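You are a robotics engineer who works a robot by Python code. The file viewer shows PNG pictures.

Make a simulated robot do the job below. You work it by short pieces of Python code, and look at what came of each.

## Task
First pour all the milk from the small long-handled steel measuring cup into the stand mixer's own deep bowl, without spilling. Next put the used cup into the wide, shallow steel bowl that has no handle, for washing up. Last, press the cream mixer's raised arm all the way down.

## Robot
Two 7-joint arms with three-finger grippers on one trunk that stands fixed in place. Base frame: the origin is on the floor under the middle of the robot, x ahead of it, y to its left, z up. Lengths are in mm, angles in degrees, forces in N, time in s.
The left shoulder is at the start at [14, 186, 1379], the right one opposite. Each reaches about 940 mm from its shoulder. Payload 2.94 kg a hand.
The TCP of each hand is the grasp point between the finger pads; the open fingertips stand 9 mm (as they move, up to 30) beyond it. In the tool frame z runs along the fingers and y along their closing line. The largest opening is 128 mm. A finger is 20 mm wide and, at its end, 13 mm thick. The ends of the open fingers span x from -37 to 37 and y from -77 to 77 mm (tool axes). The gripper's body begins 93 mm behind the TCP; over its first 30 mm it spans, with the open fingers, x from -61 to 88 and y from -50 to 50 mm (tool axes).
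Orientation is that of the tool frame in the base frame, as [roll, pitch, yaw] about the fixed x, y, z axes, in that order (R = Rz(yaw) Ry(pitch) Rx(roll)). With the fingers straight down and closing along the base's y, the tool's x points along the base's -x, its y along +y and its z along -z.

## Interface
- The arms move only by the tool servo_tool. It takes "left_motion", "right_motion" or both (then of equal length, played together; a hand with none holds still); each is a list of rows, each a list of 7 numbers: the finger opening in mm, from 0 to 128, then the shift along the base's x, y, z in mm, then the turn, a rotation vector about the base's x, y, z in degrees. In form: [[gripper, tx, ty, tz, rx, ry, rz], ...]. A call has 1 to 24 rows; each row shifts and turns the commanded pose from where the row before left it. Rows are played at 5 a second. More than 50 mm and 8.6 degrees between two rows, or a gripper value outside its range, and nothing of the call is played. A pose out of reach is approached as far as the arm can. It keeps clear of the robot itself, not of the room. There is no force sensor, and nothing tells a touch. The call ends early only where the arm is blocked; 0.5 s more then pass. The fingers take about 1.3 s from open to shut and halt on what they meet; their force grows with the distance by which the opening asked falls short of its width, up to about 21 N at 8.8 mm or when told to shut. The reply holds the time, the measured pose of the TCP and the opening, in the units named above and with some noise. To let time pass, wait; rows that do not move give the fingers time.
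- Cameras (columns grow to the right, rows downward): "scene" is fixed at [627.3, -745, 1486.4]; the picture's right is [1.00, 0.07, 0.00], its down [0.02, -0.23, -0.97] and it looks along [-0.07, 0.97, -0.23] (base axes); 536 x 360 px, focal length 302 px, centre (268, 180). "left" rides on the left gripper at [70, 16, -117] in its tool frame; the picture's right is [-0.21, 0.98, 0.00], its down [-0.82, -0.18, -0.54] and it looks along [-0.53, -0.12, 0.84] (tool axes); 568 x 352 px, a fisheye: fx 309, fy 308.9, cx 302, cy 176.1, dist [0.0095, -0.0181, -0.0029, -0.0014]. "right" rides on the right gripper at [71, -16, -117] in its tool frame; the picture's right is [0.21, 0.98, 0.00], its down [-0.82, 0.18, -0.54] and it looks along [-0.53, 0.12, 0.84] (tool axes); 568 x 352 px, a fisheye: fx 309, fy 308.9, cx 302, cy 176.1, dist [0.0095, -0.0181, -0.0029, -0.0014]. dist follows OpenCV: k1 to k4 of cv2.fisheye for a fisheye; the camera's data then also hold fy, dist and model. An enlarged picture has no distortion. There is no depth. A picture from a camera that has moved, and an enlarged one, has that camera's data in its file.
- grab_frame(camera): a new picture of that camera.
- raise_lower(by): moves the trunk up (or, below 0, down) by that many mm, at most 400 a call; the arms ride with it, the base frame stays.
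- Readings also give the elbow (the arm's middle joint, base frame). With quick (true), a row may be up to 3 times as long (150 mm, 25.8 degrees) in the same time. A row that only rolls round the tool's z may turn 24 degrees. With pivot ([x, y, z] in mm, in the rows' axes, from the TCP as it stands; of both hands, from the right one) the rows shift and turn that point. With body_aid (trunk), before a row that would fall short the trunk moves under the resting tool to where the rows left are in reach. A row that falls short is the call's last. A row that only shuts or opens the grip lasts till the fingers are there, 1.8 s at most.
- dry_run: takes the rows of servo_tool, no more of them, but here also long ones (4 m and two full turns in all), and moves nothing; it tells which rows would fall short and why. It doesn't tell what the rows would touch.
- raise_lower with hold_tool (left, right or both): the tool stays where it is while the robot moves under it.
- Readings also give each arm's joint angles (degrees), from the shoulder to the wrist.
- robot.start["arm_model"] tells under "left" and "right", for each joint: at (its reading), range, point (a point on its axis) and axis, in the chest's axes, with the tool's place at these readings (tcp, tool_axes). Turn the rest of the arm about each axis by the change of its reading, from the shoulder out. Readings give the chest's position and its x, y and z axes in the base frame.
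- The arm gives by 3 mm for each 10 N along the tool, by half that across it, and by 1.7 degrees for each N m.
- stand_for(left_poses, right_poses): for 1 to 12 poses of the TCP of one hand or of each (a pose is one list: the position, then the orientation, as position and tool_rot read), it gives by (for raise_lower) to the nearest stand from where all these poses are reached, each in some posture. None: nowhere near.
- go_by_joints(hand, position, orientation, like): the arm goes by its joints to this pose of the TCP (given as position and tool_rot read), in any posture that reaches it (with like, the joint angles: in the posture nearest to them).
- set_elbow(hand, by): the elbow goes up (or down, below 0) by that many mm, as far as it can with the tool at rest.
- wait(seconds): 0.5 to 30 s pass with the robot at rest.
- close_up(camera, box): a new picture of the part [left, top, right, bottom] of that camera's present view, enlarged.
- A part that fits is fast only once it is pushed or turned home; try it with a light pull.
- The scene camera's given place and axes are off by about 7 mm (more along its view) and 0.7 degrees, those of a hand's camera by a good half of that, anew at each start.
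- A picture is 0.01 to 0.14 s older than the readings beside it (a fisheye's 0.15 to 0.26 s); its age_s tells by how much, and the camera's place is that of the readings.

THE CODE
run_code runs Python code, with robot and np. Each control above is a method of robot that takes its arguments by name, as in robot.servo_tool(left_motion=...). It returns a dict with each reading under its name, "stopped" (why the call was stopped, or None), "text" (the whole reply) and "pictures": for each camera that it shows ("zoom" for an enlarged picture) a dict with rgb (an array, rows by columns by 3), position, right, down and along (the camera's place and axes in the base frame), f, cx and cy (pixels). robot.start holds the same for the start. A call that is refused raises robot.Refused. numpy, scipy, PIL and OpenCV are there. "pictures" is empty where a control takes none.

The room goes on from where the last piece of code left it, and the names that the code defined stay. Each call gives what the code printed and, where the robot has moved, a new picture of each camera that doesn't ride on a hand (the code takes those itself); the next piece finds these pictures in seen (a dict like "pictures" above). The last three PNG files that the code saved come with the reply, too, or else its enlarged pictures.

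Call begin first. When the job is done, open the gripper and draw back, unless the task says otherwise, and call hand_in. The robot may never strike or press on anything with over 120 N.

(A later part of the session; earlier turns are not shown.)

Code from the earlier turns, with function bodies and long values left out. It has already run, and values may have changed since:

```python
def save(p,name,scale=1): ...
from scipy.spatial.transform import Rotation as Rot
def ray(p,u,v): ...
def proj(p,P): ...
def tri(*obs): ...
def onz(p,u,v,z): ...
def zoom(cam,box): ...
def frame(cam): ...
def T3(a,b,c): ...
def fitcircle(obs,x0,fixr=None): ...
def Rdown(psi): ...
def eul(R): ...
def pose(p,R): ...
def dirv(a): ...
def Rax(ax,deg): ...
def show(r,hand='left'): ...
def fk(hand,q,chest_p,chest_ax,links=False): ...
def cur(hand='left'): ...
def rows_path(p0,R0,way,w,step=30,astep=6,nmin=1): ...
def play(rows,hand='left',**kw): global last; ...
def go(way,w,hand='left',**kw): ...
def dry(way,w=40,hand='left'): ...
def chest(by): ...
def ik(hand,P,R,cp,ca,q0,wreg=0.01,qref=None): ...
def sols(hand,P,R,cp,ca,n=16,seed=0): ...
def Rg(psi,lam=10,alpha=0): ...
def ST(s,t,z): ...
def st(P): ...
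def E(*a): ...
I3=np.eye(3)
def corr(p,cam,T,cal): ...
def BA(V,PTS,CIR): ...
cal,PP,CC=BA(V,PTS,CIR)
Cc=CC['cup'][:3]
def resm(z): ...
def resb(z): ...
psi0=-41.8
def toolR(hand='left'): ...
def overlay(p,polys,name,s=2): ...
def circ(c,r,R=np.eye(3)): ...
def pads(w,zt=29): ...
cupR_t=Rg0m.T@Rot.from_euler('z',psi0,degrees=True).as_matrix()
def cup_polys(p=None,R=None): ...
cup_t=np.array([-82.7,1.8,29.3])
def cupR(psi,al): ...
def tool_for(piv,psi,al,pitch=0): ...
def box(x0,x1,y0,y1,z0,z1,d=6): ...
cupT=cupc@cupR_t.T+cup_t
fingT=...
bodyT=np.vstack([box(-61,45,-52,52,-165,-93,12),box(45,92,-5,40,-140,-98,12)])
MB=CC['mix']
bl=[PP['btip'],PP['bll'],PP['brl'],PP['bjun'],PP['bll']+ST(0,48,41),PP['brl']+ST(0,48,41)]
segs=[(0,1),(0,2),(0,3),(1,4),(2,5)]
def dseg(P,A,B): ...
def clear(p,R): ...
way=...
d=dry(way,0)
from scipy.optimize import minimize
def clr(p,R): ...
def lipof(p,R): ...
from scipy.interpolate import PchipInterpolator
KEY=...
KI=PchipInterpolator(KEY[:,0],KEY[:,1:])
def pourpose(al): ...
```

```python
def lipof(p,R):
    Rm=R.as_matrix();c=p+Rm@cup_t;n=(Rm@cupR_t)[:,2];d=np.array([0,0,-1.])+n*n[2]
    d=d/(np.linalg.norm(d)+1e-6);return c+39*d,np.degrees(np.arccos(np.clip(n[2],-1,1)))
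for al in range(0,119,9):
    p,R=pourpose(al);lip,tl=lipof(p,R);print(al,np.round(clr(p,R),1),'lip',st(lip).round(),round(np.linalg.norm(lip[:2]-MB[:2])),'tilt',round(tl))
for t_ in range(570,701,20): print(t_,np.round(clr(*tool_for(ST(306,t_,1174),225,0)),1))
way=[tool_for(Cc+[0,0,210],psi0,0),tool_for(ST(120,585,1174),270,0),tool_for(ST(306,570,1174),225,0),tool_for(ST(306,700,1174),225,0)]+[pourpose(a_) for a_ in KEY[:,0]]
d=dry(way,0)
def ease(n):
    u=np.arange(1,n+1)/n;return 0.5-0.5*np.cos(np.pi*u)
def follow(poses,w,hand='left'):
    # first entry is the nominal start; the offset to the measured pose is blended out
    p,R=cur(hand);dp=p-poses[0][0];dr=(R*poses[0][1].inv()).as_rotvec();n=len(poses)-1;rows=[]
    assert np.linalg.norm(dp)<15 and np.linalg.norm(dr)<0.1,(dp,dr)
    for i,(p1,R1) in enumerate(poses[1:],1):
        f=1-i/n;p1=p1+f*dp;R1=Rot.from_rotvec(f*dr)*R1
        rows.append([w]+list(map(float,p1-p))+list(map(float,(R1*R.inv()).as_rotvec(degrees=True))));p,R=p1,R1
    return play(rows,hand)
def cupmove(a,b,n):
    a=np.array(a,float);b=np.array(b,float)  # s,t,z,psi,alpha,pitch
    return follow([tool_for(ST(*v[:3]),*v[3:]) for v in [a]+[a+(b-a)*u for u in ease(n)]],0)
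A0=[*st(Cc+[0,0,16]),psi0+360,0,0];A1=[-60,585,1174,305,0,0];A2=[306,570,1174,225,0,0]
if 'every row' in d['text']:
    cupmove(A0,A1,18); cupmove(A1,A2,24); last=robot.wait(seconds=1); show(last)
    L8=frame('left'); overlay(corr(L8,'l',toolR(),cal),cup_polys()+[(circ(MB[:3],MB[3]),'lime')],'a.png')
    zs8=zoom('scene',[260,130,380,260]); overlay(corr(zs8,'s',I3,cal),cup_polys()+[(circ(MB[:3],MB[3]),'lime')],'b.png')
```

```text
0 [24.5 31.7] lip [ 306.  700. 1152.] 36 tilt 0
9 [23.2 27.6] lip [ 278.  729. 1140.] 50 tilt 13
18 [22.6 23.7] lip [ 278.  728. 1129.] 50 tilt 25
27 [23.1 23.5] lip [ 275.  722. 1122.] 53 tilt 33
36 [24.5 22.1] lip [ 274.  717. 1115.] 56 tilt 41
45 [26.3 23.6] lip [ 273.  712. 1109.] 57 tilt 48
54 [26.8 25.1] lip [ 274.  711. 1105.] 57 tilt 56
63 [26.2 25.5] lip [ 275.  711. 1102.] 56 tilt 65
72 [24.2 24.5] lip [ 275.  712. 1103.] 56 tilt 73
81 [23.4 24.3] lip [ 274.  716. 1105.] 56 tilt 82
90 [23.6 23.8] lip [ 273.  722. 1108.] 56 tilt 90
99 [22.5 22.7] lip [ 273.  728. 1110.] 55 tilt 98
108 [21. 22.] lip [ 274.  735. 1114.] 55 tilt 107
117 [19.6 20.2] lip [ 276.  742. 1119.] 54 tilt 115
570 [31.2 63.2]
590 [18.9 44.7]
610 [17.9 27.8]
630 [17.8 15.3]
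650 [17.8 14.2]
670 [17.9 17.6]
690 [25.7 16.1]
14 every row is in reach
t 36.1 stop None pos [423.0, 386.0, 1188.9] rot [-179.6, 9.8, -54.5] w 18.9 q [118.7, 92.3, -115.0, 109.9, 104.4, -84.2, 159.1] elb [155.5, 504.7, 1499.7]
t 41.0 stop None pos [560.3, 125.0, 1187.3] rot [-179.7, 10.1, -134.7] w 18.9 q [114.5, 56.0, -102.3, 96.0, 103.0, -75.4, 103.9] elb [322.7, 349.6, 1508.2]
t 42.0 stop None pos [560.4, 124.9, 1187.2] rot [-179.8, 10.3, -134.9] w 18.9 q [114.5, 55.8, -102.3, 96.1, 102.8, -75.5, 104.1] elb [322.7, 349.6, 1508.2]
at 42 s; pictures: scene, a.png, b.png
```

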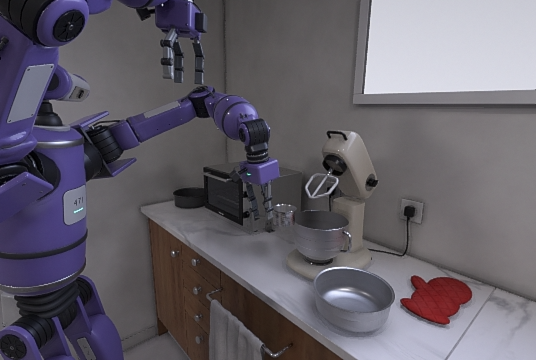

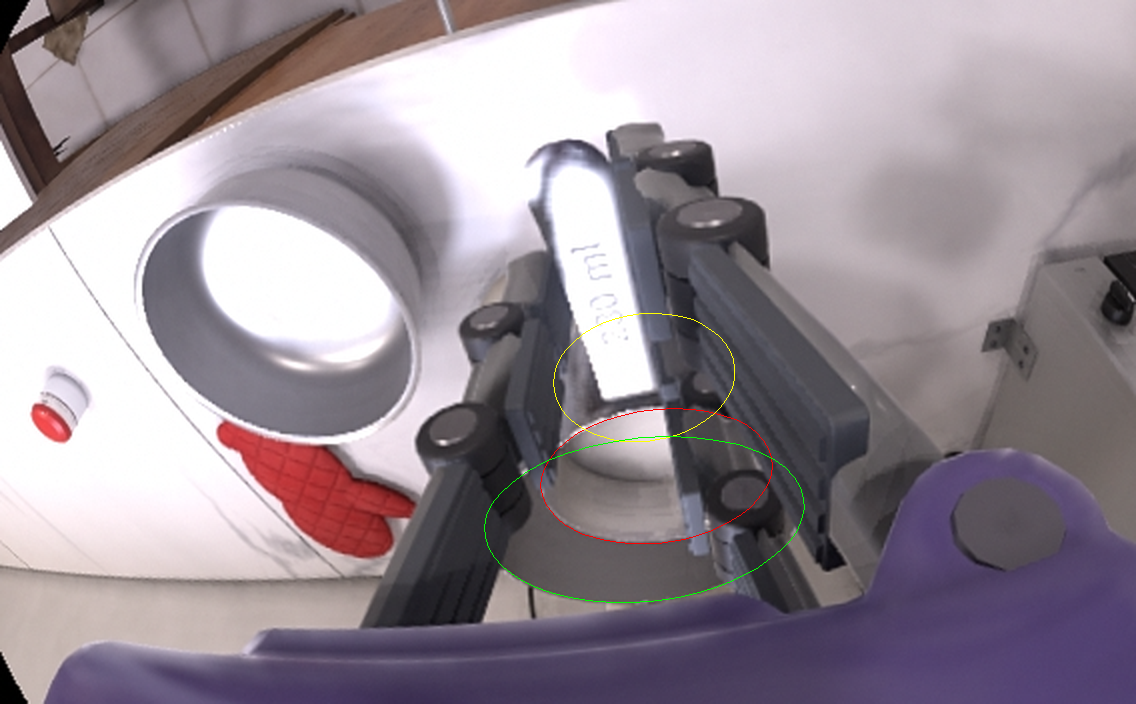

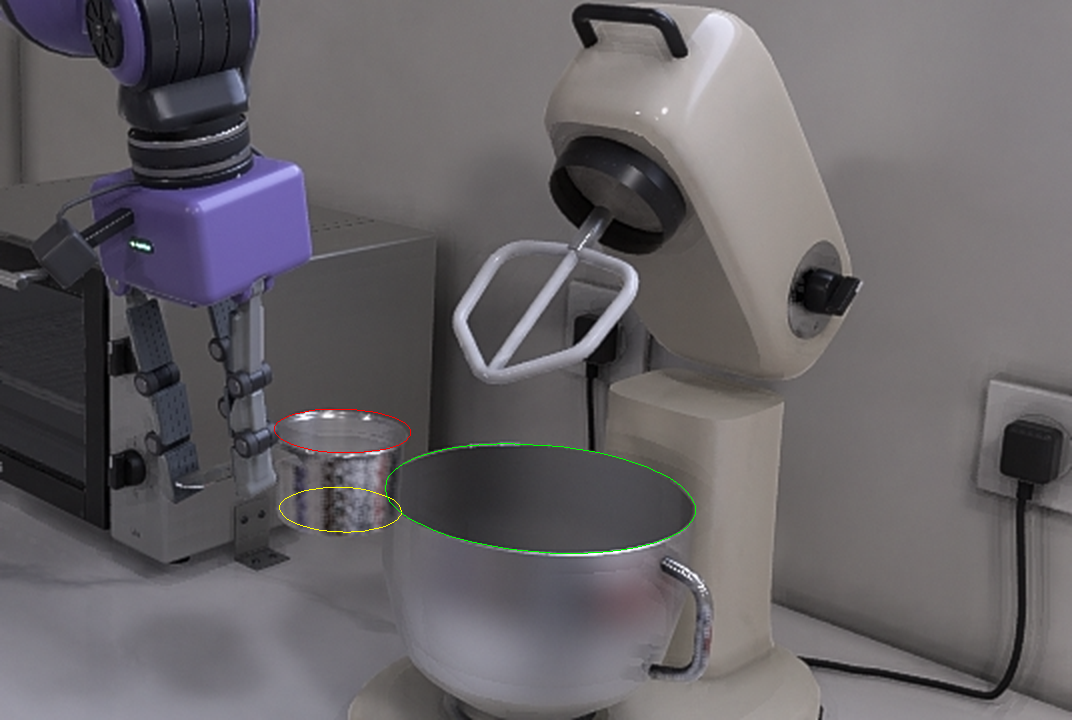

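```python
A3=[304,672,1172,225,0,0];A4=[306,700,1152,225,0,0]
for u in np.linspace(0,1,5):
    v=np.array(A3)+(np.array(A4)-A3)*u;print(np.round(clr(*tool_for(ST(*v[:3]),*v[3:])),1))
cupmove(A2,A3,14); print(np.round(clr(*cur()),1))
cupmove(A3,A4,8); last=robot.wait(seconds=0.7); show(last); print(np.round(clr(*cur()),1))
def look(box=[260,130,380,260]):
    z=zoom('left',[200,120,430,330]); overlay(corr(z,'l',toolR(),cal),cup_polys()[:1]+[(circ(MB[:3],MB[3]),'lime')],'a.png')
    z=zoom('scene',box); overlay(corr(z,'s',I3,cal),cup_polys()[:1],'b.png')
look([260,160,360,250])
```

```text
[16.  18.9]
[13.6 23.7]
[15.4 27.4]
[19.5 31.1]
[24.5 31.7]
t 45.0 stop None pos [630.5, 196.7, 1186.0] rot [-179.8, 10.3, -134.9] w 18.9 q [110.1, 56.2, -102.2, 80.0, 103.3, -76.3, 87.7] elb [328.6, 357.0, 1482.0]
[15.8 19.3]
t 46.9 stop None pos [650.6, 215.7, 1168.0] rot [-179.9, 10.1, -134.2] w 18.9 q [107.1, 54.8, -102.0, 74.2, 103.1, -75.4, 83.8] elb [335.8, 353.9, 1465.0]
t 47.6 stop None pos [650.4, 215.8, 1168.0] rot [-179.9, 10.1, -134.2] w 18.9 q [107.2, 54.8, -102.0, 74.2, 103.1, -75.4, 83.8] elb [335.8, 353.9, 1465.0]
[22.8 32.9]
at 48 s; pictures: scene, a.png, b.png
```

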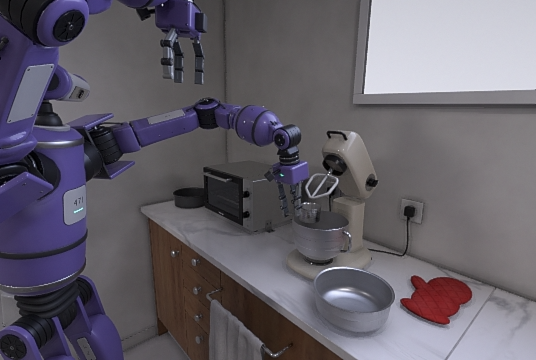

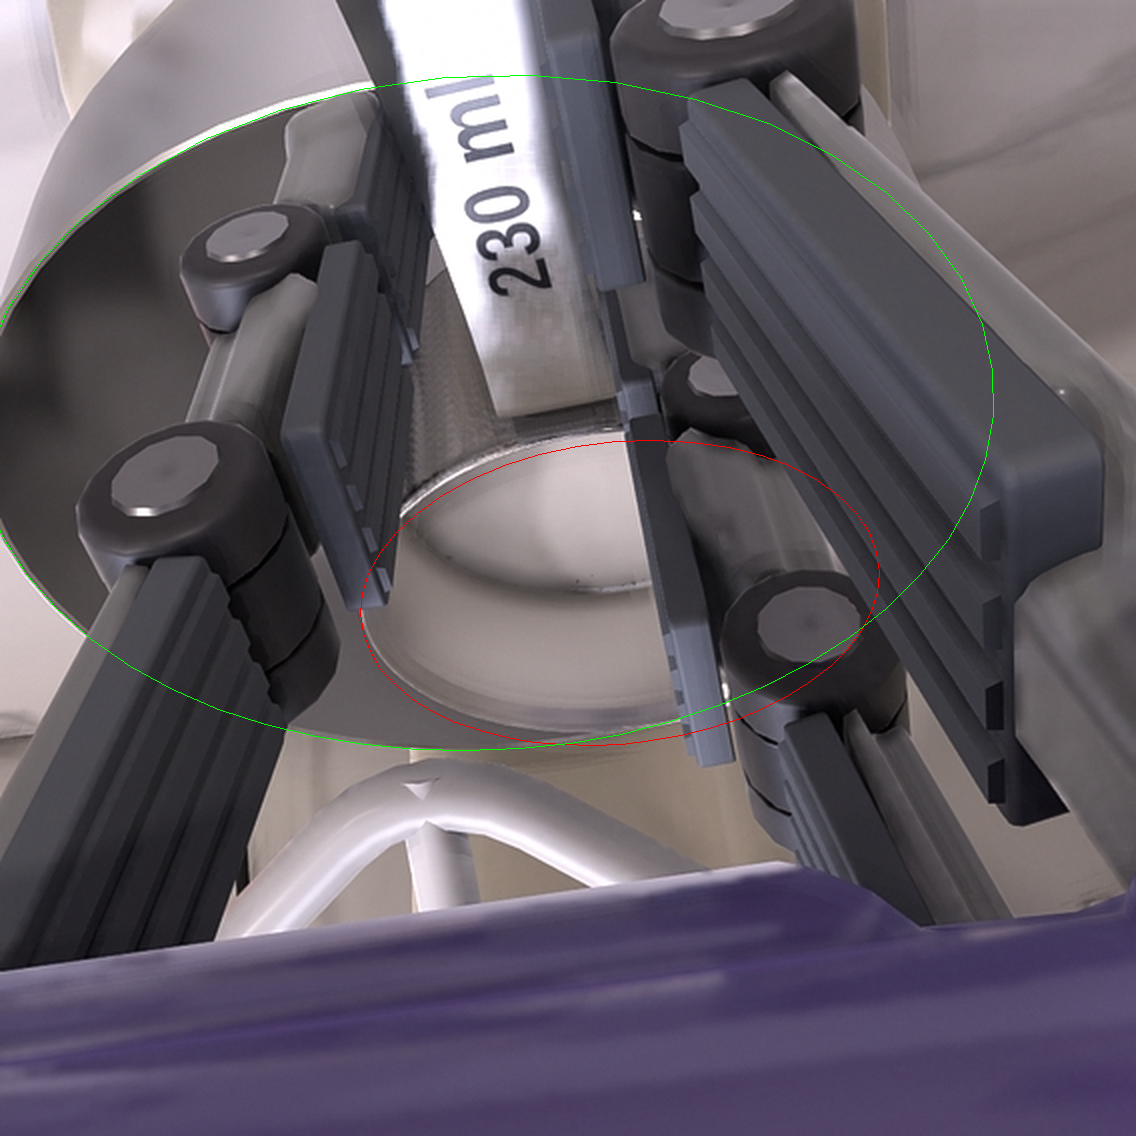

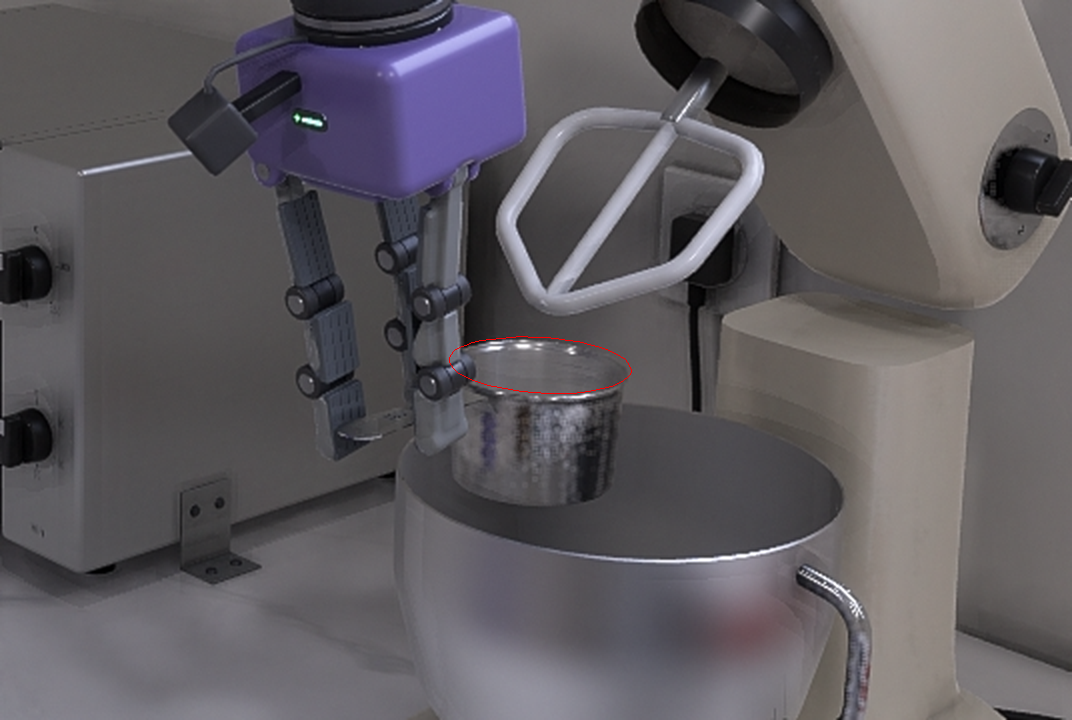

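```python
p,R=cur(); rows=rows_path(p,R,[pourpose(a_) for a_ in np.linspace(0,118,21)[1:]],0,step=400,astep=60)
d=robot.dry_run(left_motion=rows);print(len(rows),d['text'])
def pour(a0,a1,n,eased=True):
    us=ease(n) if eased else np.arange(1,n+1)/n
    follow([pourpose(a0)]+[pourpose(a0+(a1-a0)*u) for u in us],0)
    p,R=cur();lip,tl=lipof(p,R);print('clear',np.round(clr(p,R),1),'lip',st(lip).round(),round(np.linalg.norm(lip[:2]-MB[:2])),'tilt',round(tl))
if 'every row' in d['text']:
    pour(0,24,16); look([260,160,360,250]); R9=frame('right'); save(R9,'c.png',1.5)
```

```text
20 every row is in reach
t 50.9 stop None pos [656.0, 232.2, 1184.3] rot [-157.0, -10.2, -130.7] w 18.9 q [95.9, 67.2, -89.0, 73.1, 122.3, -64.4, 70.7] elb [291.0, 432.9, 1427.9]
clear [23.6 23.4] lip [ 277.  725. 1123.] 52 tilt 30
at 52 s; pictures: scene, a.png, b.png, c.png
```

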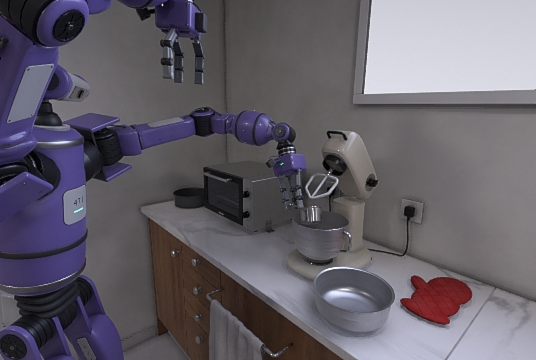

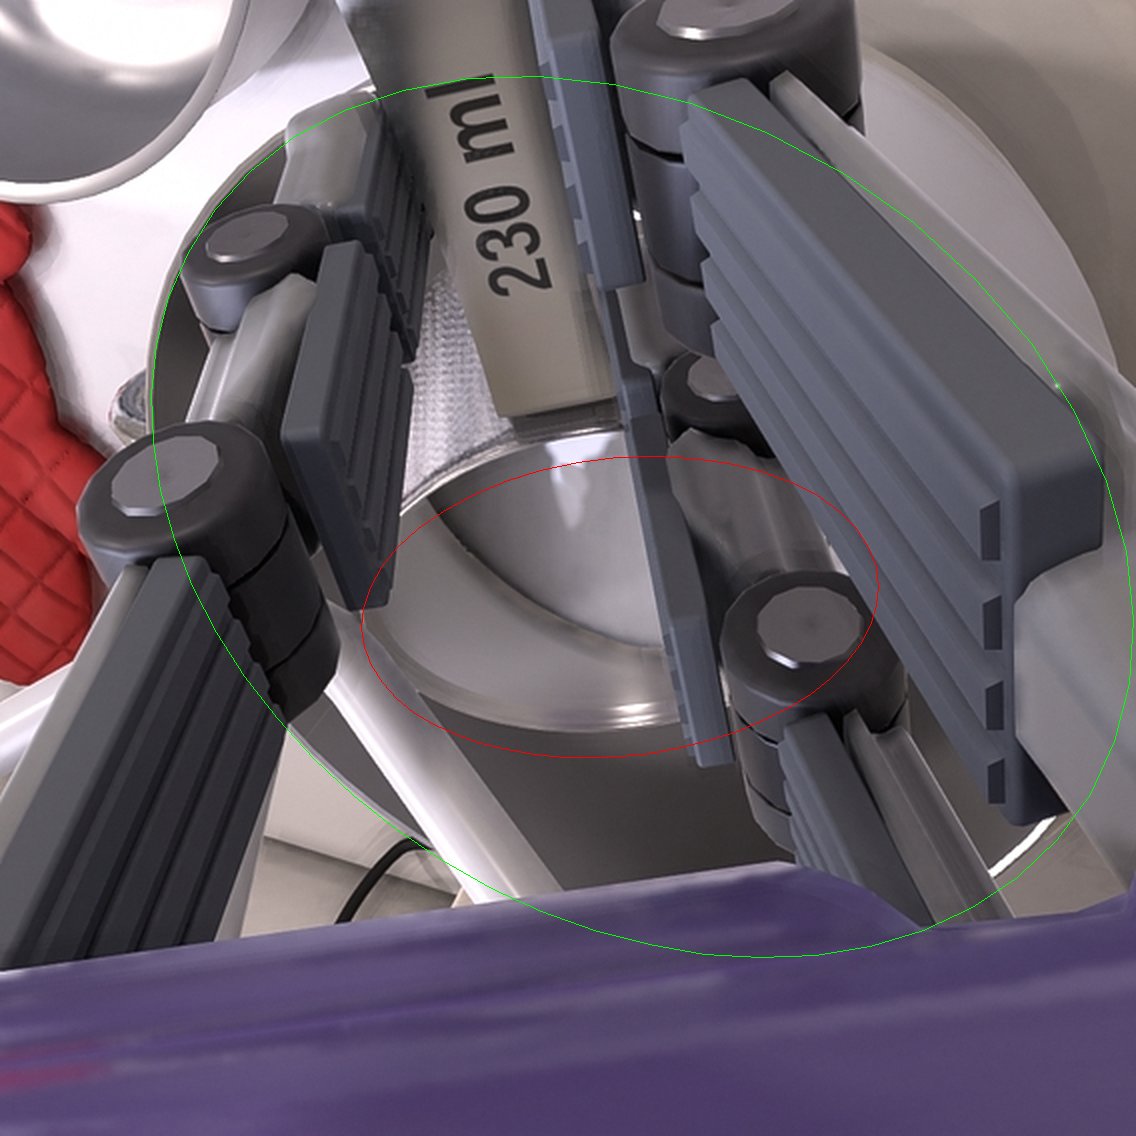

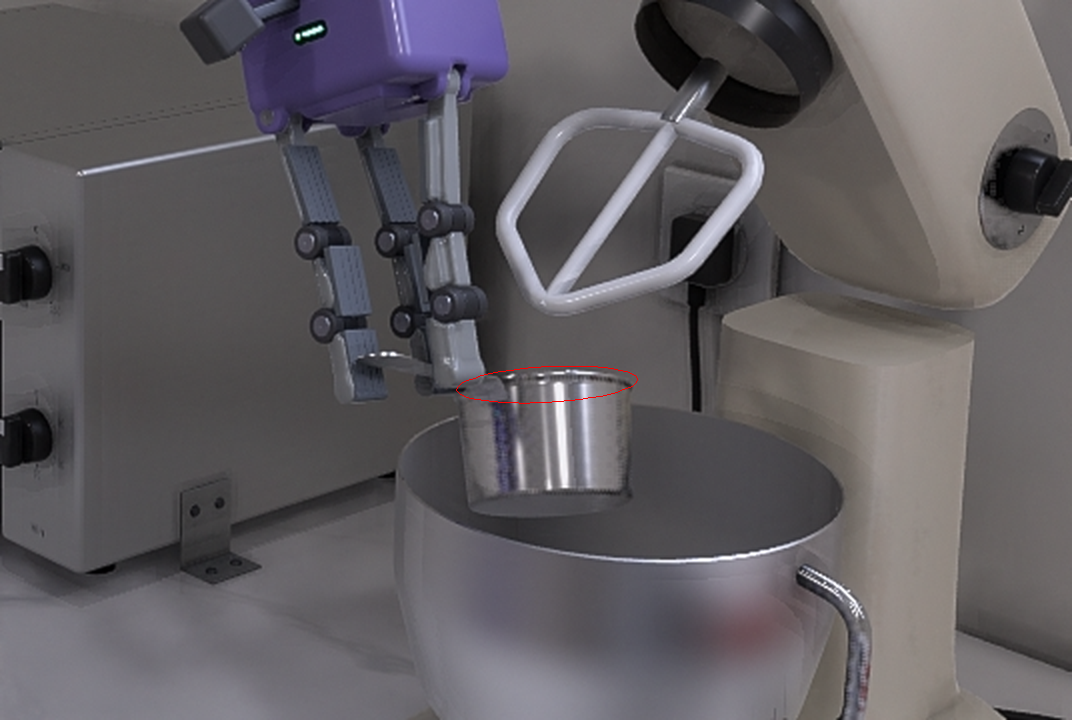

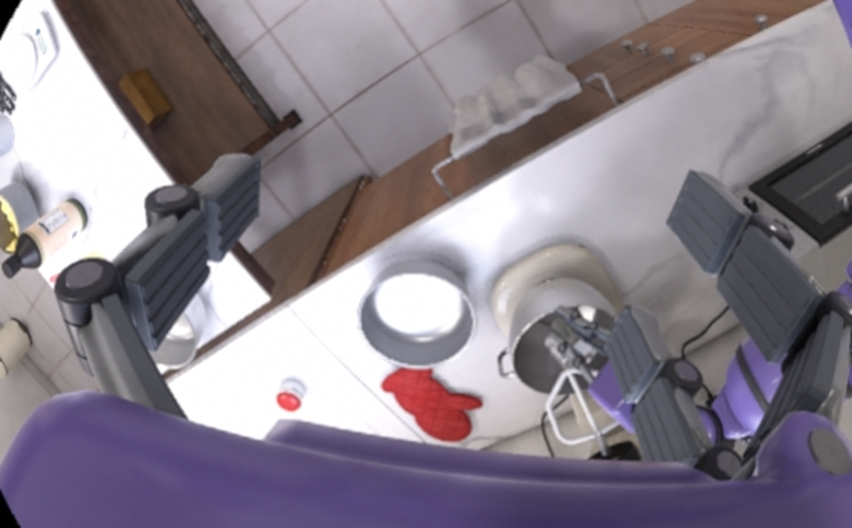

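```python
last=robot.wait(seconds=0.5); show(last)
pour(24,52,24)
zr10=zoom('right',[340,170,420,260]); save(zr10,'c.png',1.5)
last=robot.wait(seconds=0.5); show(last); look([260,160,360,250])
```

```text
t 52.0 stop None pos [656.0, 232.6, 1184.8] rot [-157.0, -10.2, -130.7] w 18.9 q [95.9, 67.2, -88.9, 73.0, 122.3, -64.5, 70.7] elb [291.0, 432.9, 1427.9]
t 57.2 stop None pos [645.8, 239.9, 1178.2] rot [-130.1, -14.1, -126.5] w 18.9 q [80.5, 81.4, -81.1, 92.3, 130.5, -31.1, 66.4] elb [218.6, 503.6, 1399.4]
clear [27.4 23.5] lip [ 275.  710. 1107.] 56 tilt 55
t 58.3 stop None pos [646.0, 239.7, 1177.7] rot [-130.1, -14.1, -126.5] w 18.9 q [80.4, 81.4, -81.2, 92.2, 130.5, -31.1, 66.3] elb [218.6, 503.6, 1399.4]
at 59 s; pictures: scene, c.png, a.png, b.png
```

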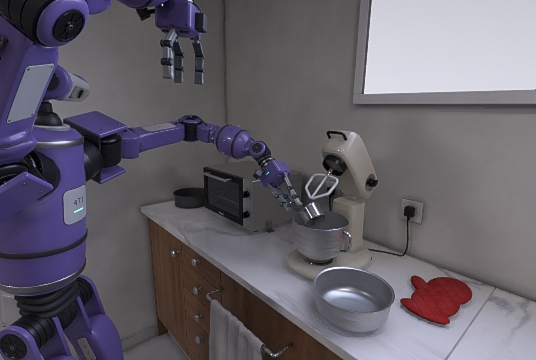

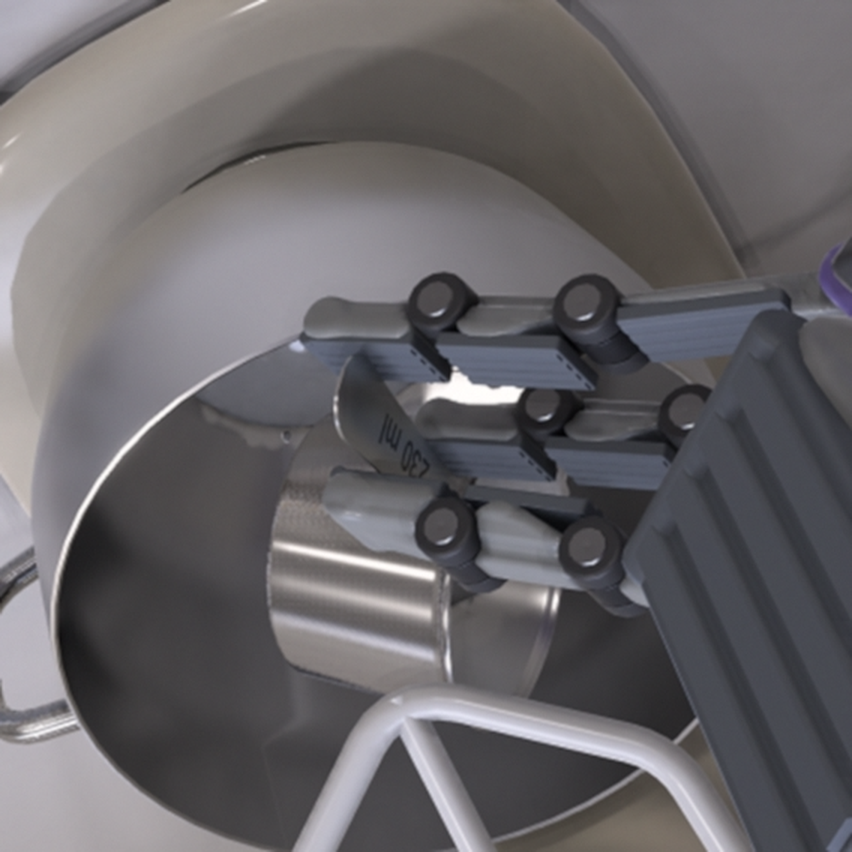

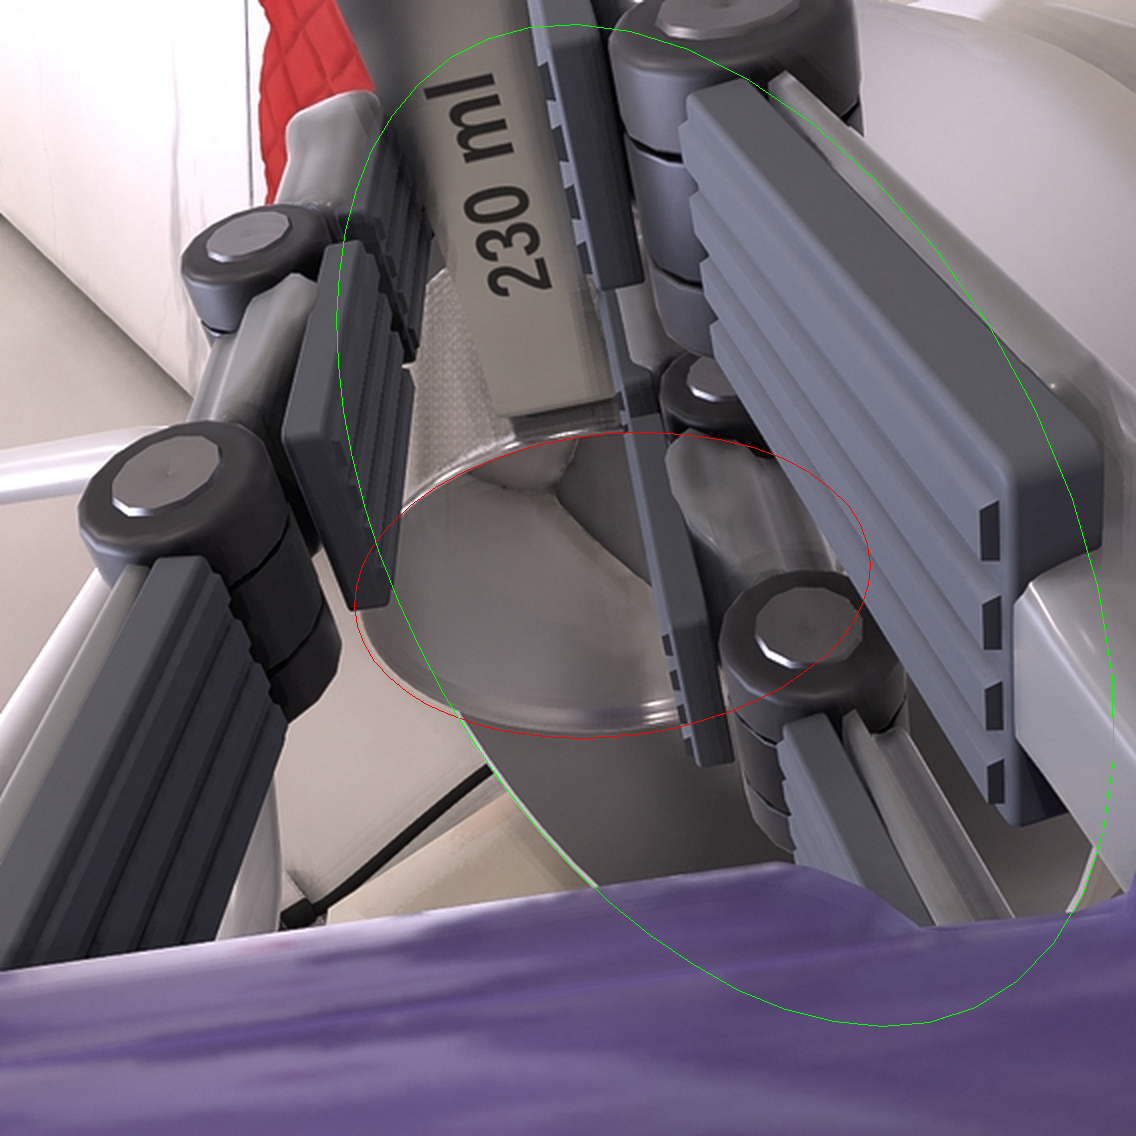

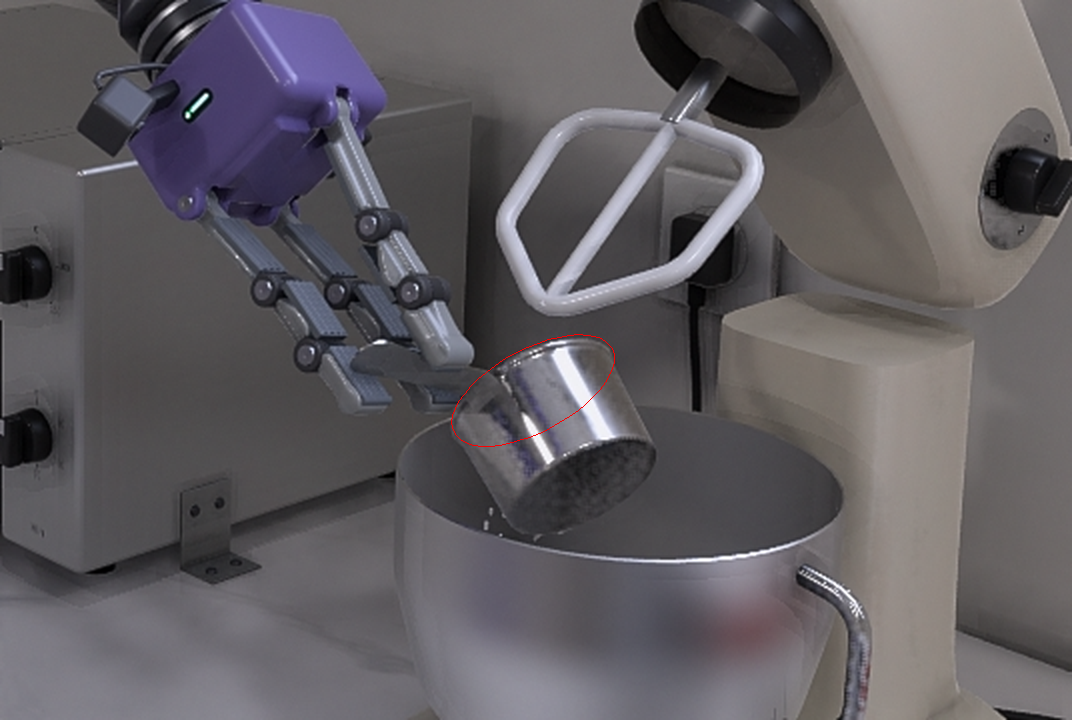

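```python
for al in (90,105,118):
    p,R=pourpose(al);print(al,'wrist',st(p-238*R.as_matrix()[:,2]).round(),'tcp',st(p).round())
pour(52,90,24)
last=robot.wait(seconds=0.8); show(last); look([230,150,360,260])
zr10=zoom('right',[340,170,420,260]); save(zr10,'c.png',1.5)
```

```text
90 wrist [  24.  602. 1193.] tcp [ 259.  641. 1179.]
105 wrist [  23.  590. 1135.] tcp [ 250.  650. 1178.]
118 wrist [  39.  580. 1091.] tcp [ 245.  657. 1180.]
t 66.5 stop None pos [635.8, 270.9, 1177.5] rot [-93.5, -20.0, -124.1] w 18.9 q [24.3, 66.7, -21.6, 99.1, 141.4, -11.9, 36.2] elb [121.8, 517.9, 1203.3]
clear [22.4 24.6] lip [ 272.  722. 1107.] 56 tilt 90
t 67.3 stop None pos [635.9, 270.9, 1177.3] rot [-93.7, -20.0, -124.2] w 18.9 q [24.3, 66.6, -21.6, 99.1, 141.5, -11.9, 36.2] elb [123.5, 518.3, 1203.4]
at 69 s; pictures: scene, a.png, b.png, c.png
```

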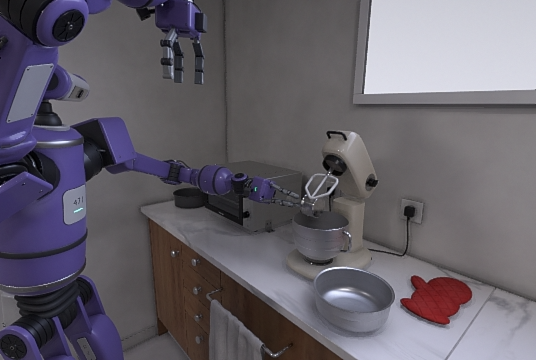

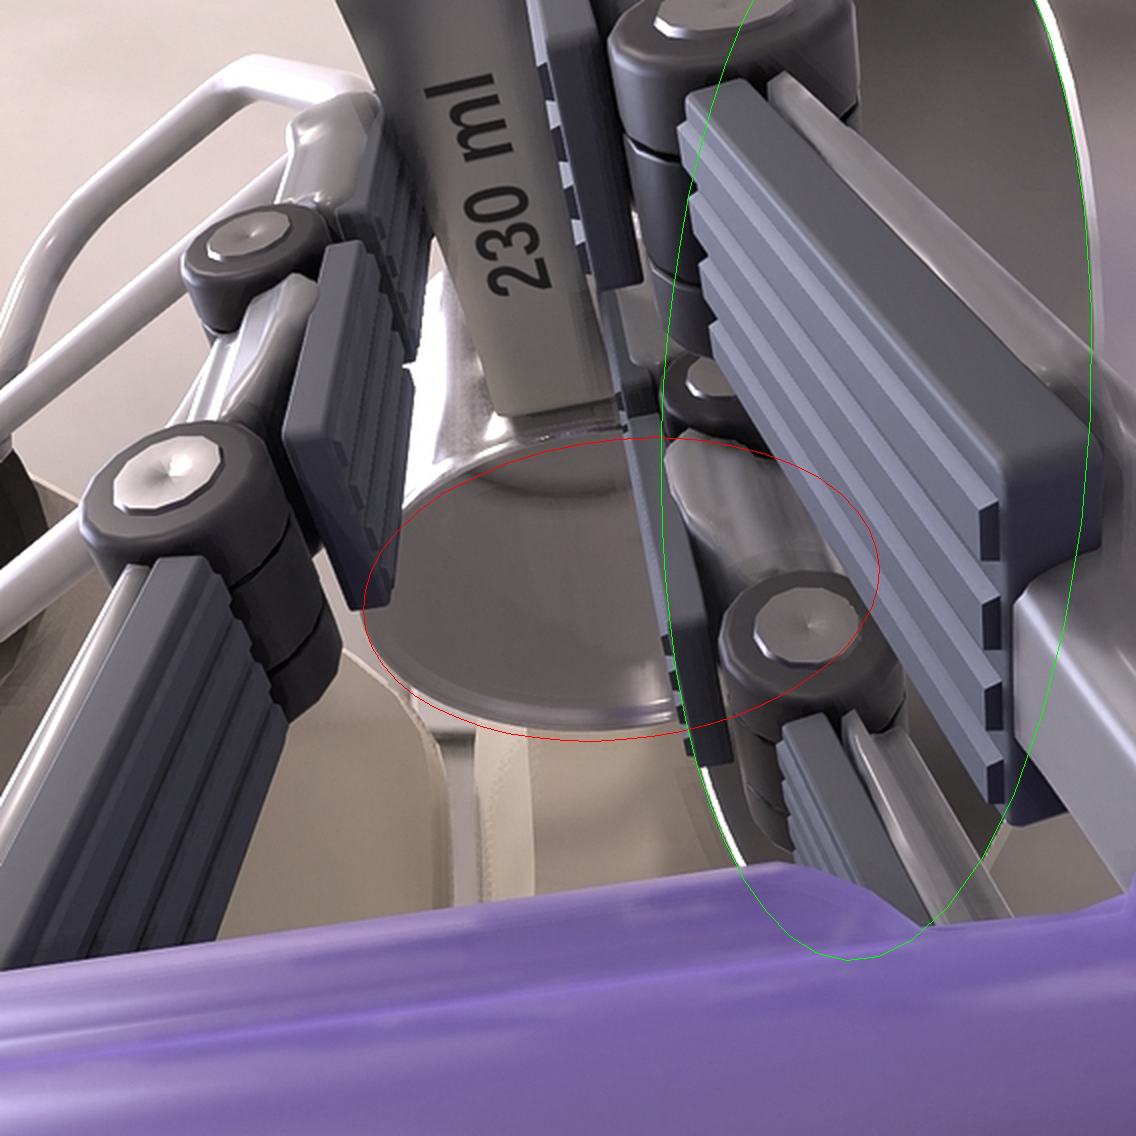

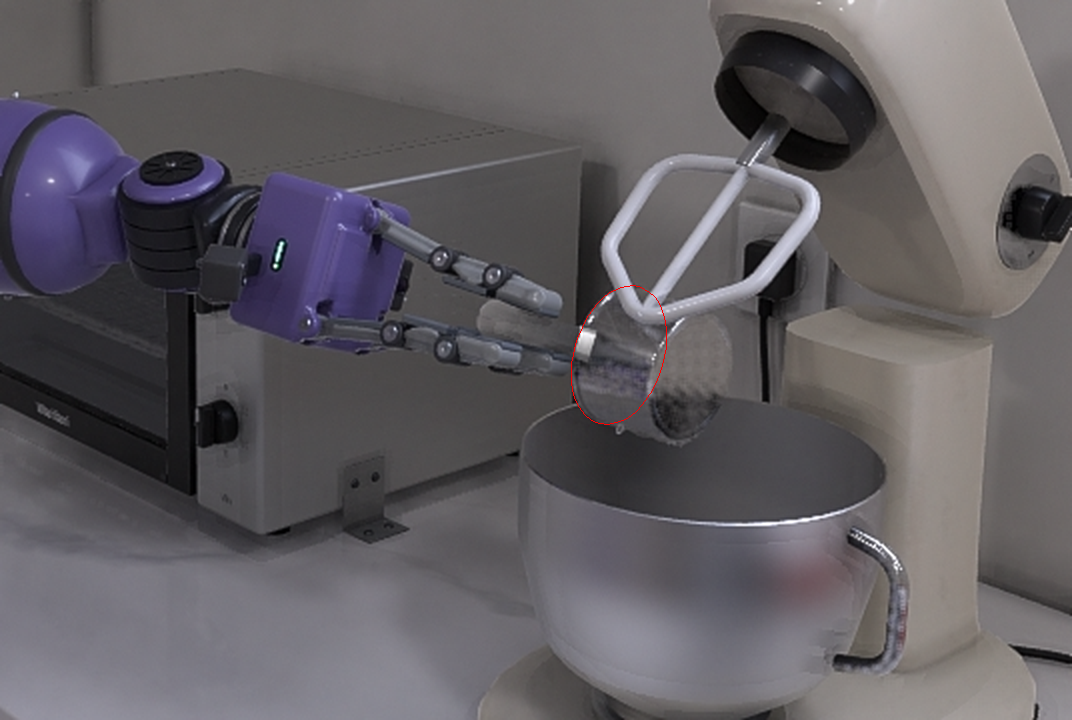

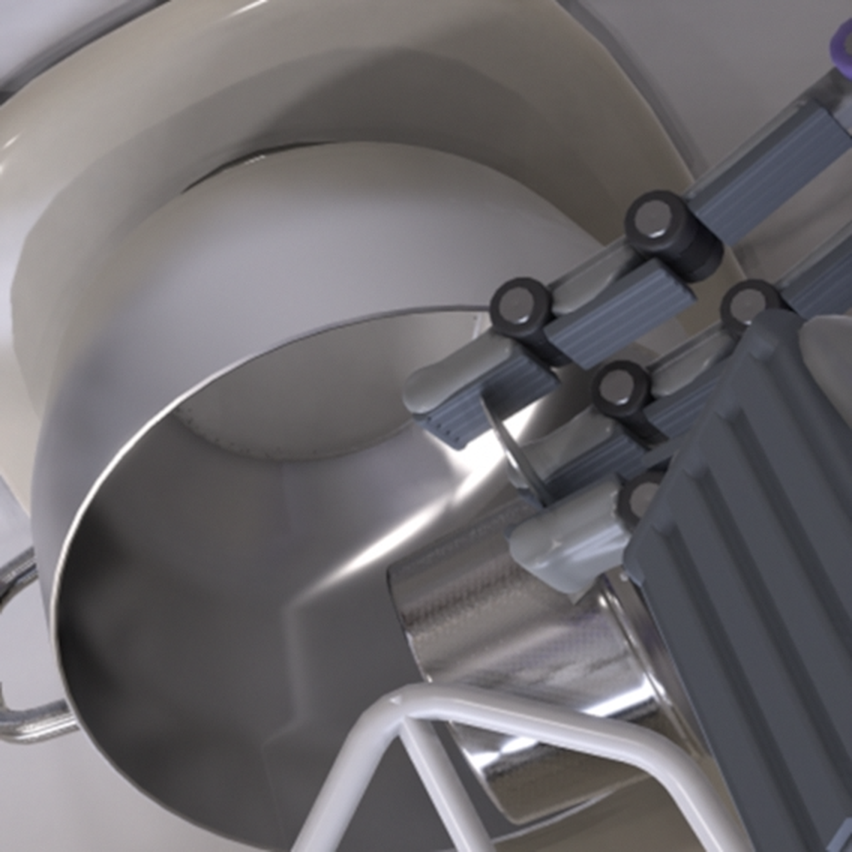

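```python
pour(90,116,16)
last=robot.wait(seconds=6); show(last); look([230,150,360,260])
save(frame('left'),'c.png',2)
```

```text
t 73.2 stop None pos [638.6, 289.9, 1181.9] rot [-67.4, -24.4, -124.9] w 18.9 q [16.5, 31.6, 4.6, 93.3, 140.5, -22.4, 14.0] elb [102.7, 384.8, 1039.5]
clear [21.4 19.4] lip [ 276.  742. 1121.] 54 tilt 114
t 79.2 stop None pos [638.6, 290.0, 1182.0] rot [-67.4, -24.4, -124.9] w 18.9 q [16.5, 31.6, 4.6, 93.3, 140.5, -22.4, 14.0] elb [102.7, 384.8, 1039.5]
at 79 s; pictures: scene, a.png, b.png, c.png
```

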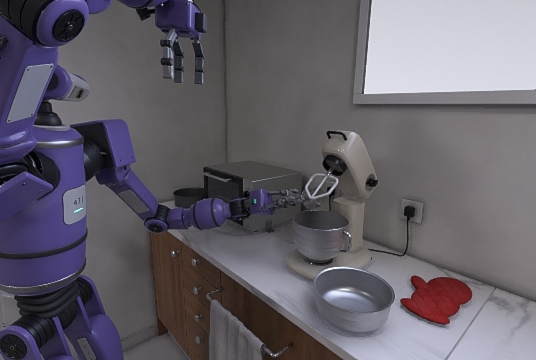

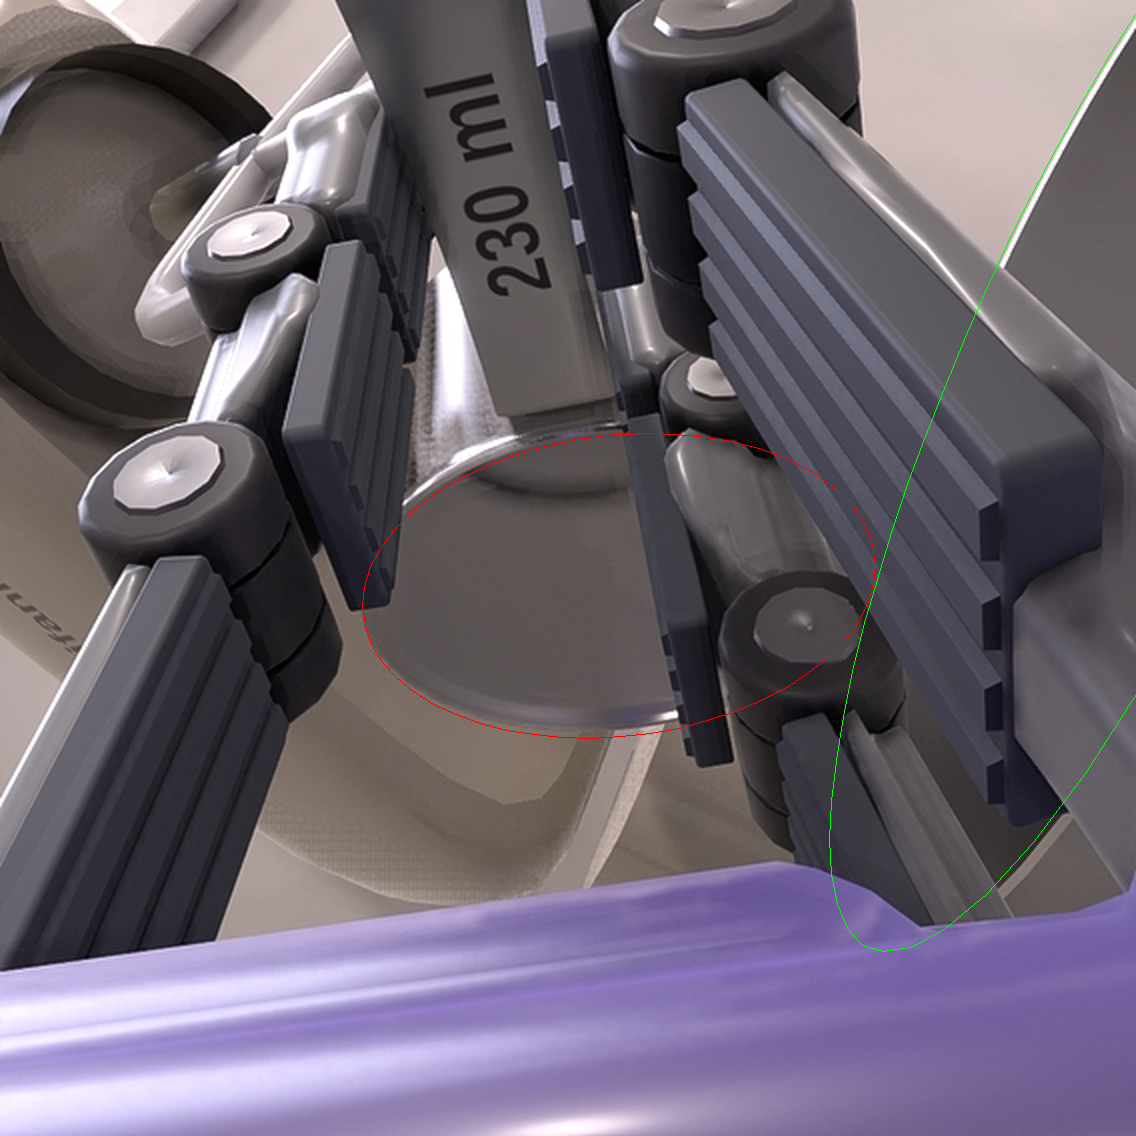

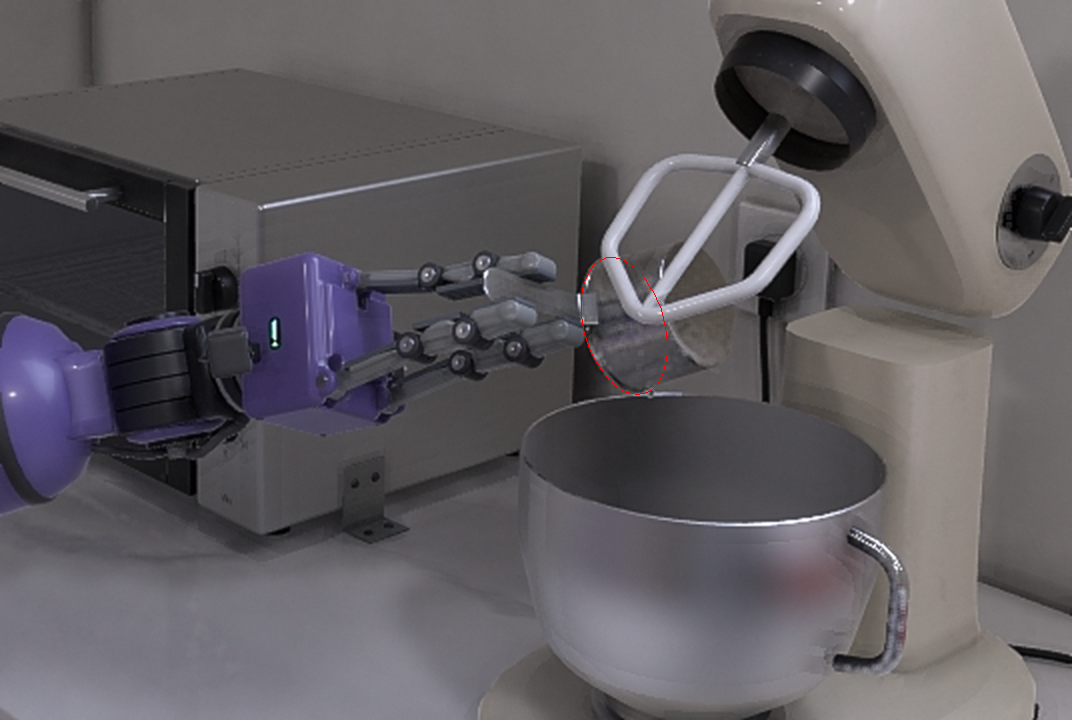

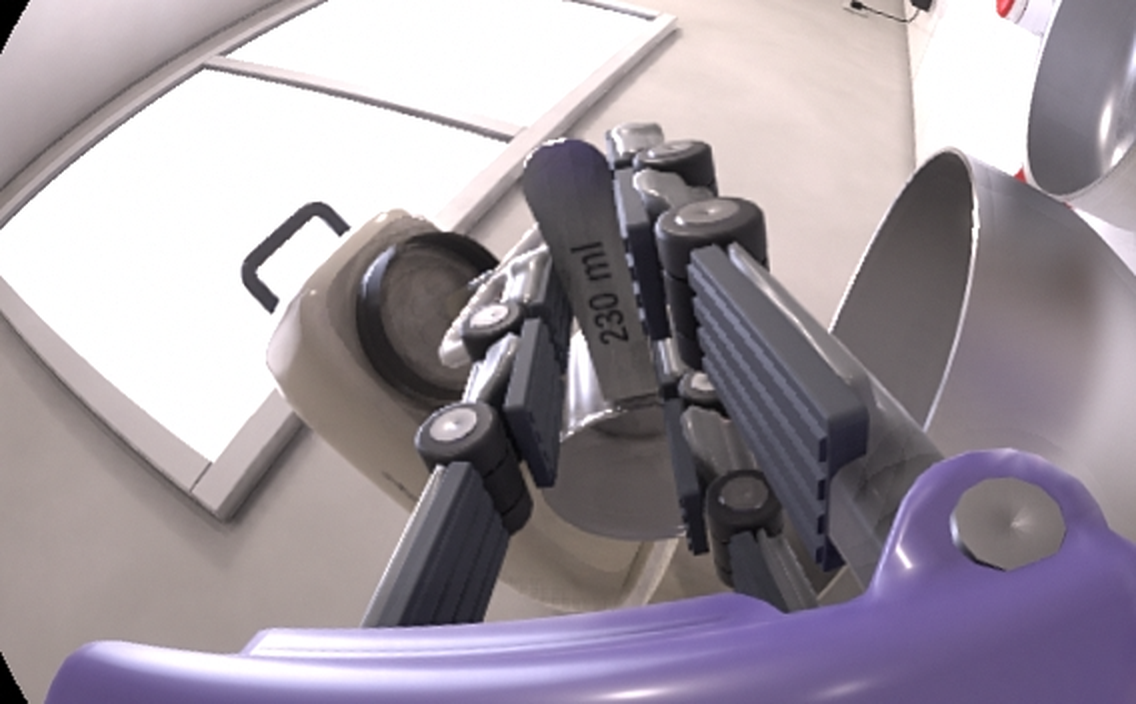

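```python
z11=zoom('left',[105,80,245,220]); T11=toolR(); save(z11,'c.png',1.5)
last=robot.wait(seconds=3)
p,R=cur(); rows=rows_path(p,R,[pourpose(a_) for a_ in np.linspace(116,0,21)[1:]],0,step=400,astep=60)
d=robot.dry_run(left_motion=rows);print(len(rows),d['text'])
if 'every row' in d['text']:
    pour(116,60,24); pour(60,0,24)
    last=robot.wait(seconds=2); show(last); look([260,160,360,250])
```

```text
20 every row is in reach
t 87.1 stop None pos [643.2, 244.6, 1172.4] rot [-122.6, -15.0, -125.8] w 18.9 q [63.5, 81.9, -62.9, 95.5, 125.7, -26.2, 67.1] elb [193.3, 513.8, 1356.8]
clear [25.  27.4] lip [ 275.  710. 1100.] 56 tilt 62
t 92.1 stop None pos [652.5, 217.4, 1167.0] rot [-179.8, 10.0, -134.4] w 18.9 q [98.4, 55.2, -87.0, 73.8, 93.9, -82.8, 84.4] elb [337.7, 368.8, 1427.5]
clear [25.1 30.6] lip [ 305.  741. 1152.] 27 tilt 0
t 94.1 stop None pos [652.5, 217.6, 1167.2] rot [-179.8, 9.9, -134.3] w 18.9 q [98.4, 55.3, -87.0, 73.8, 94.0, -82.8, 84.4] elb [337.1, 368.1, 1426.4]
at 94 s; pictures: scene, c.png, a.png, b.png
```

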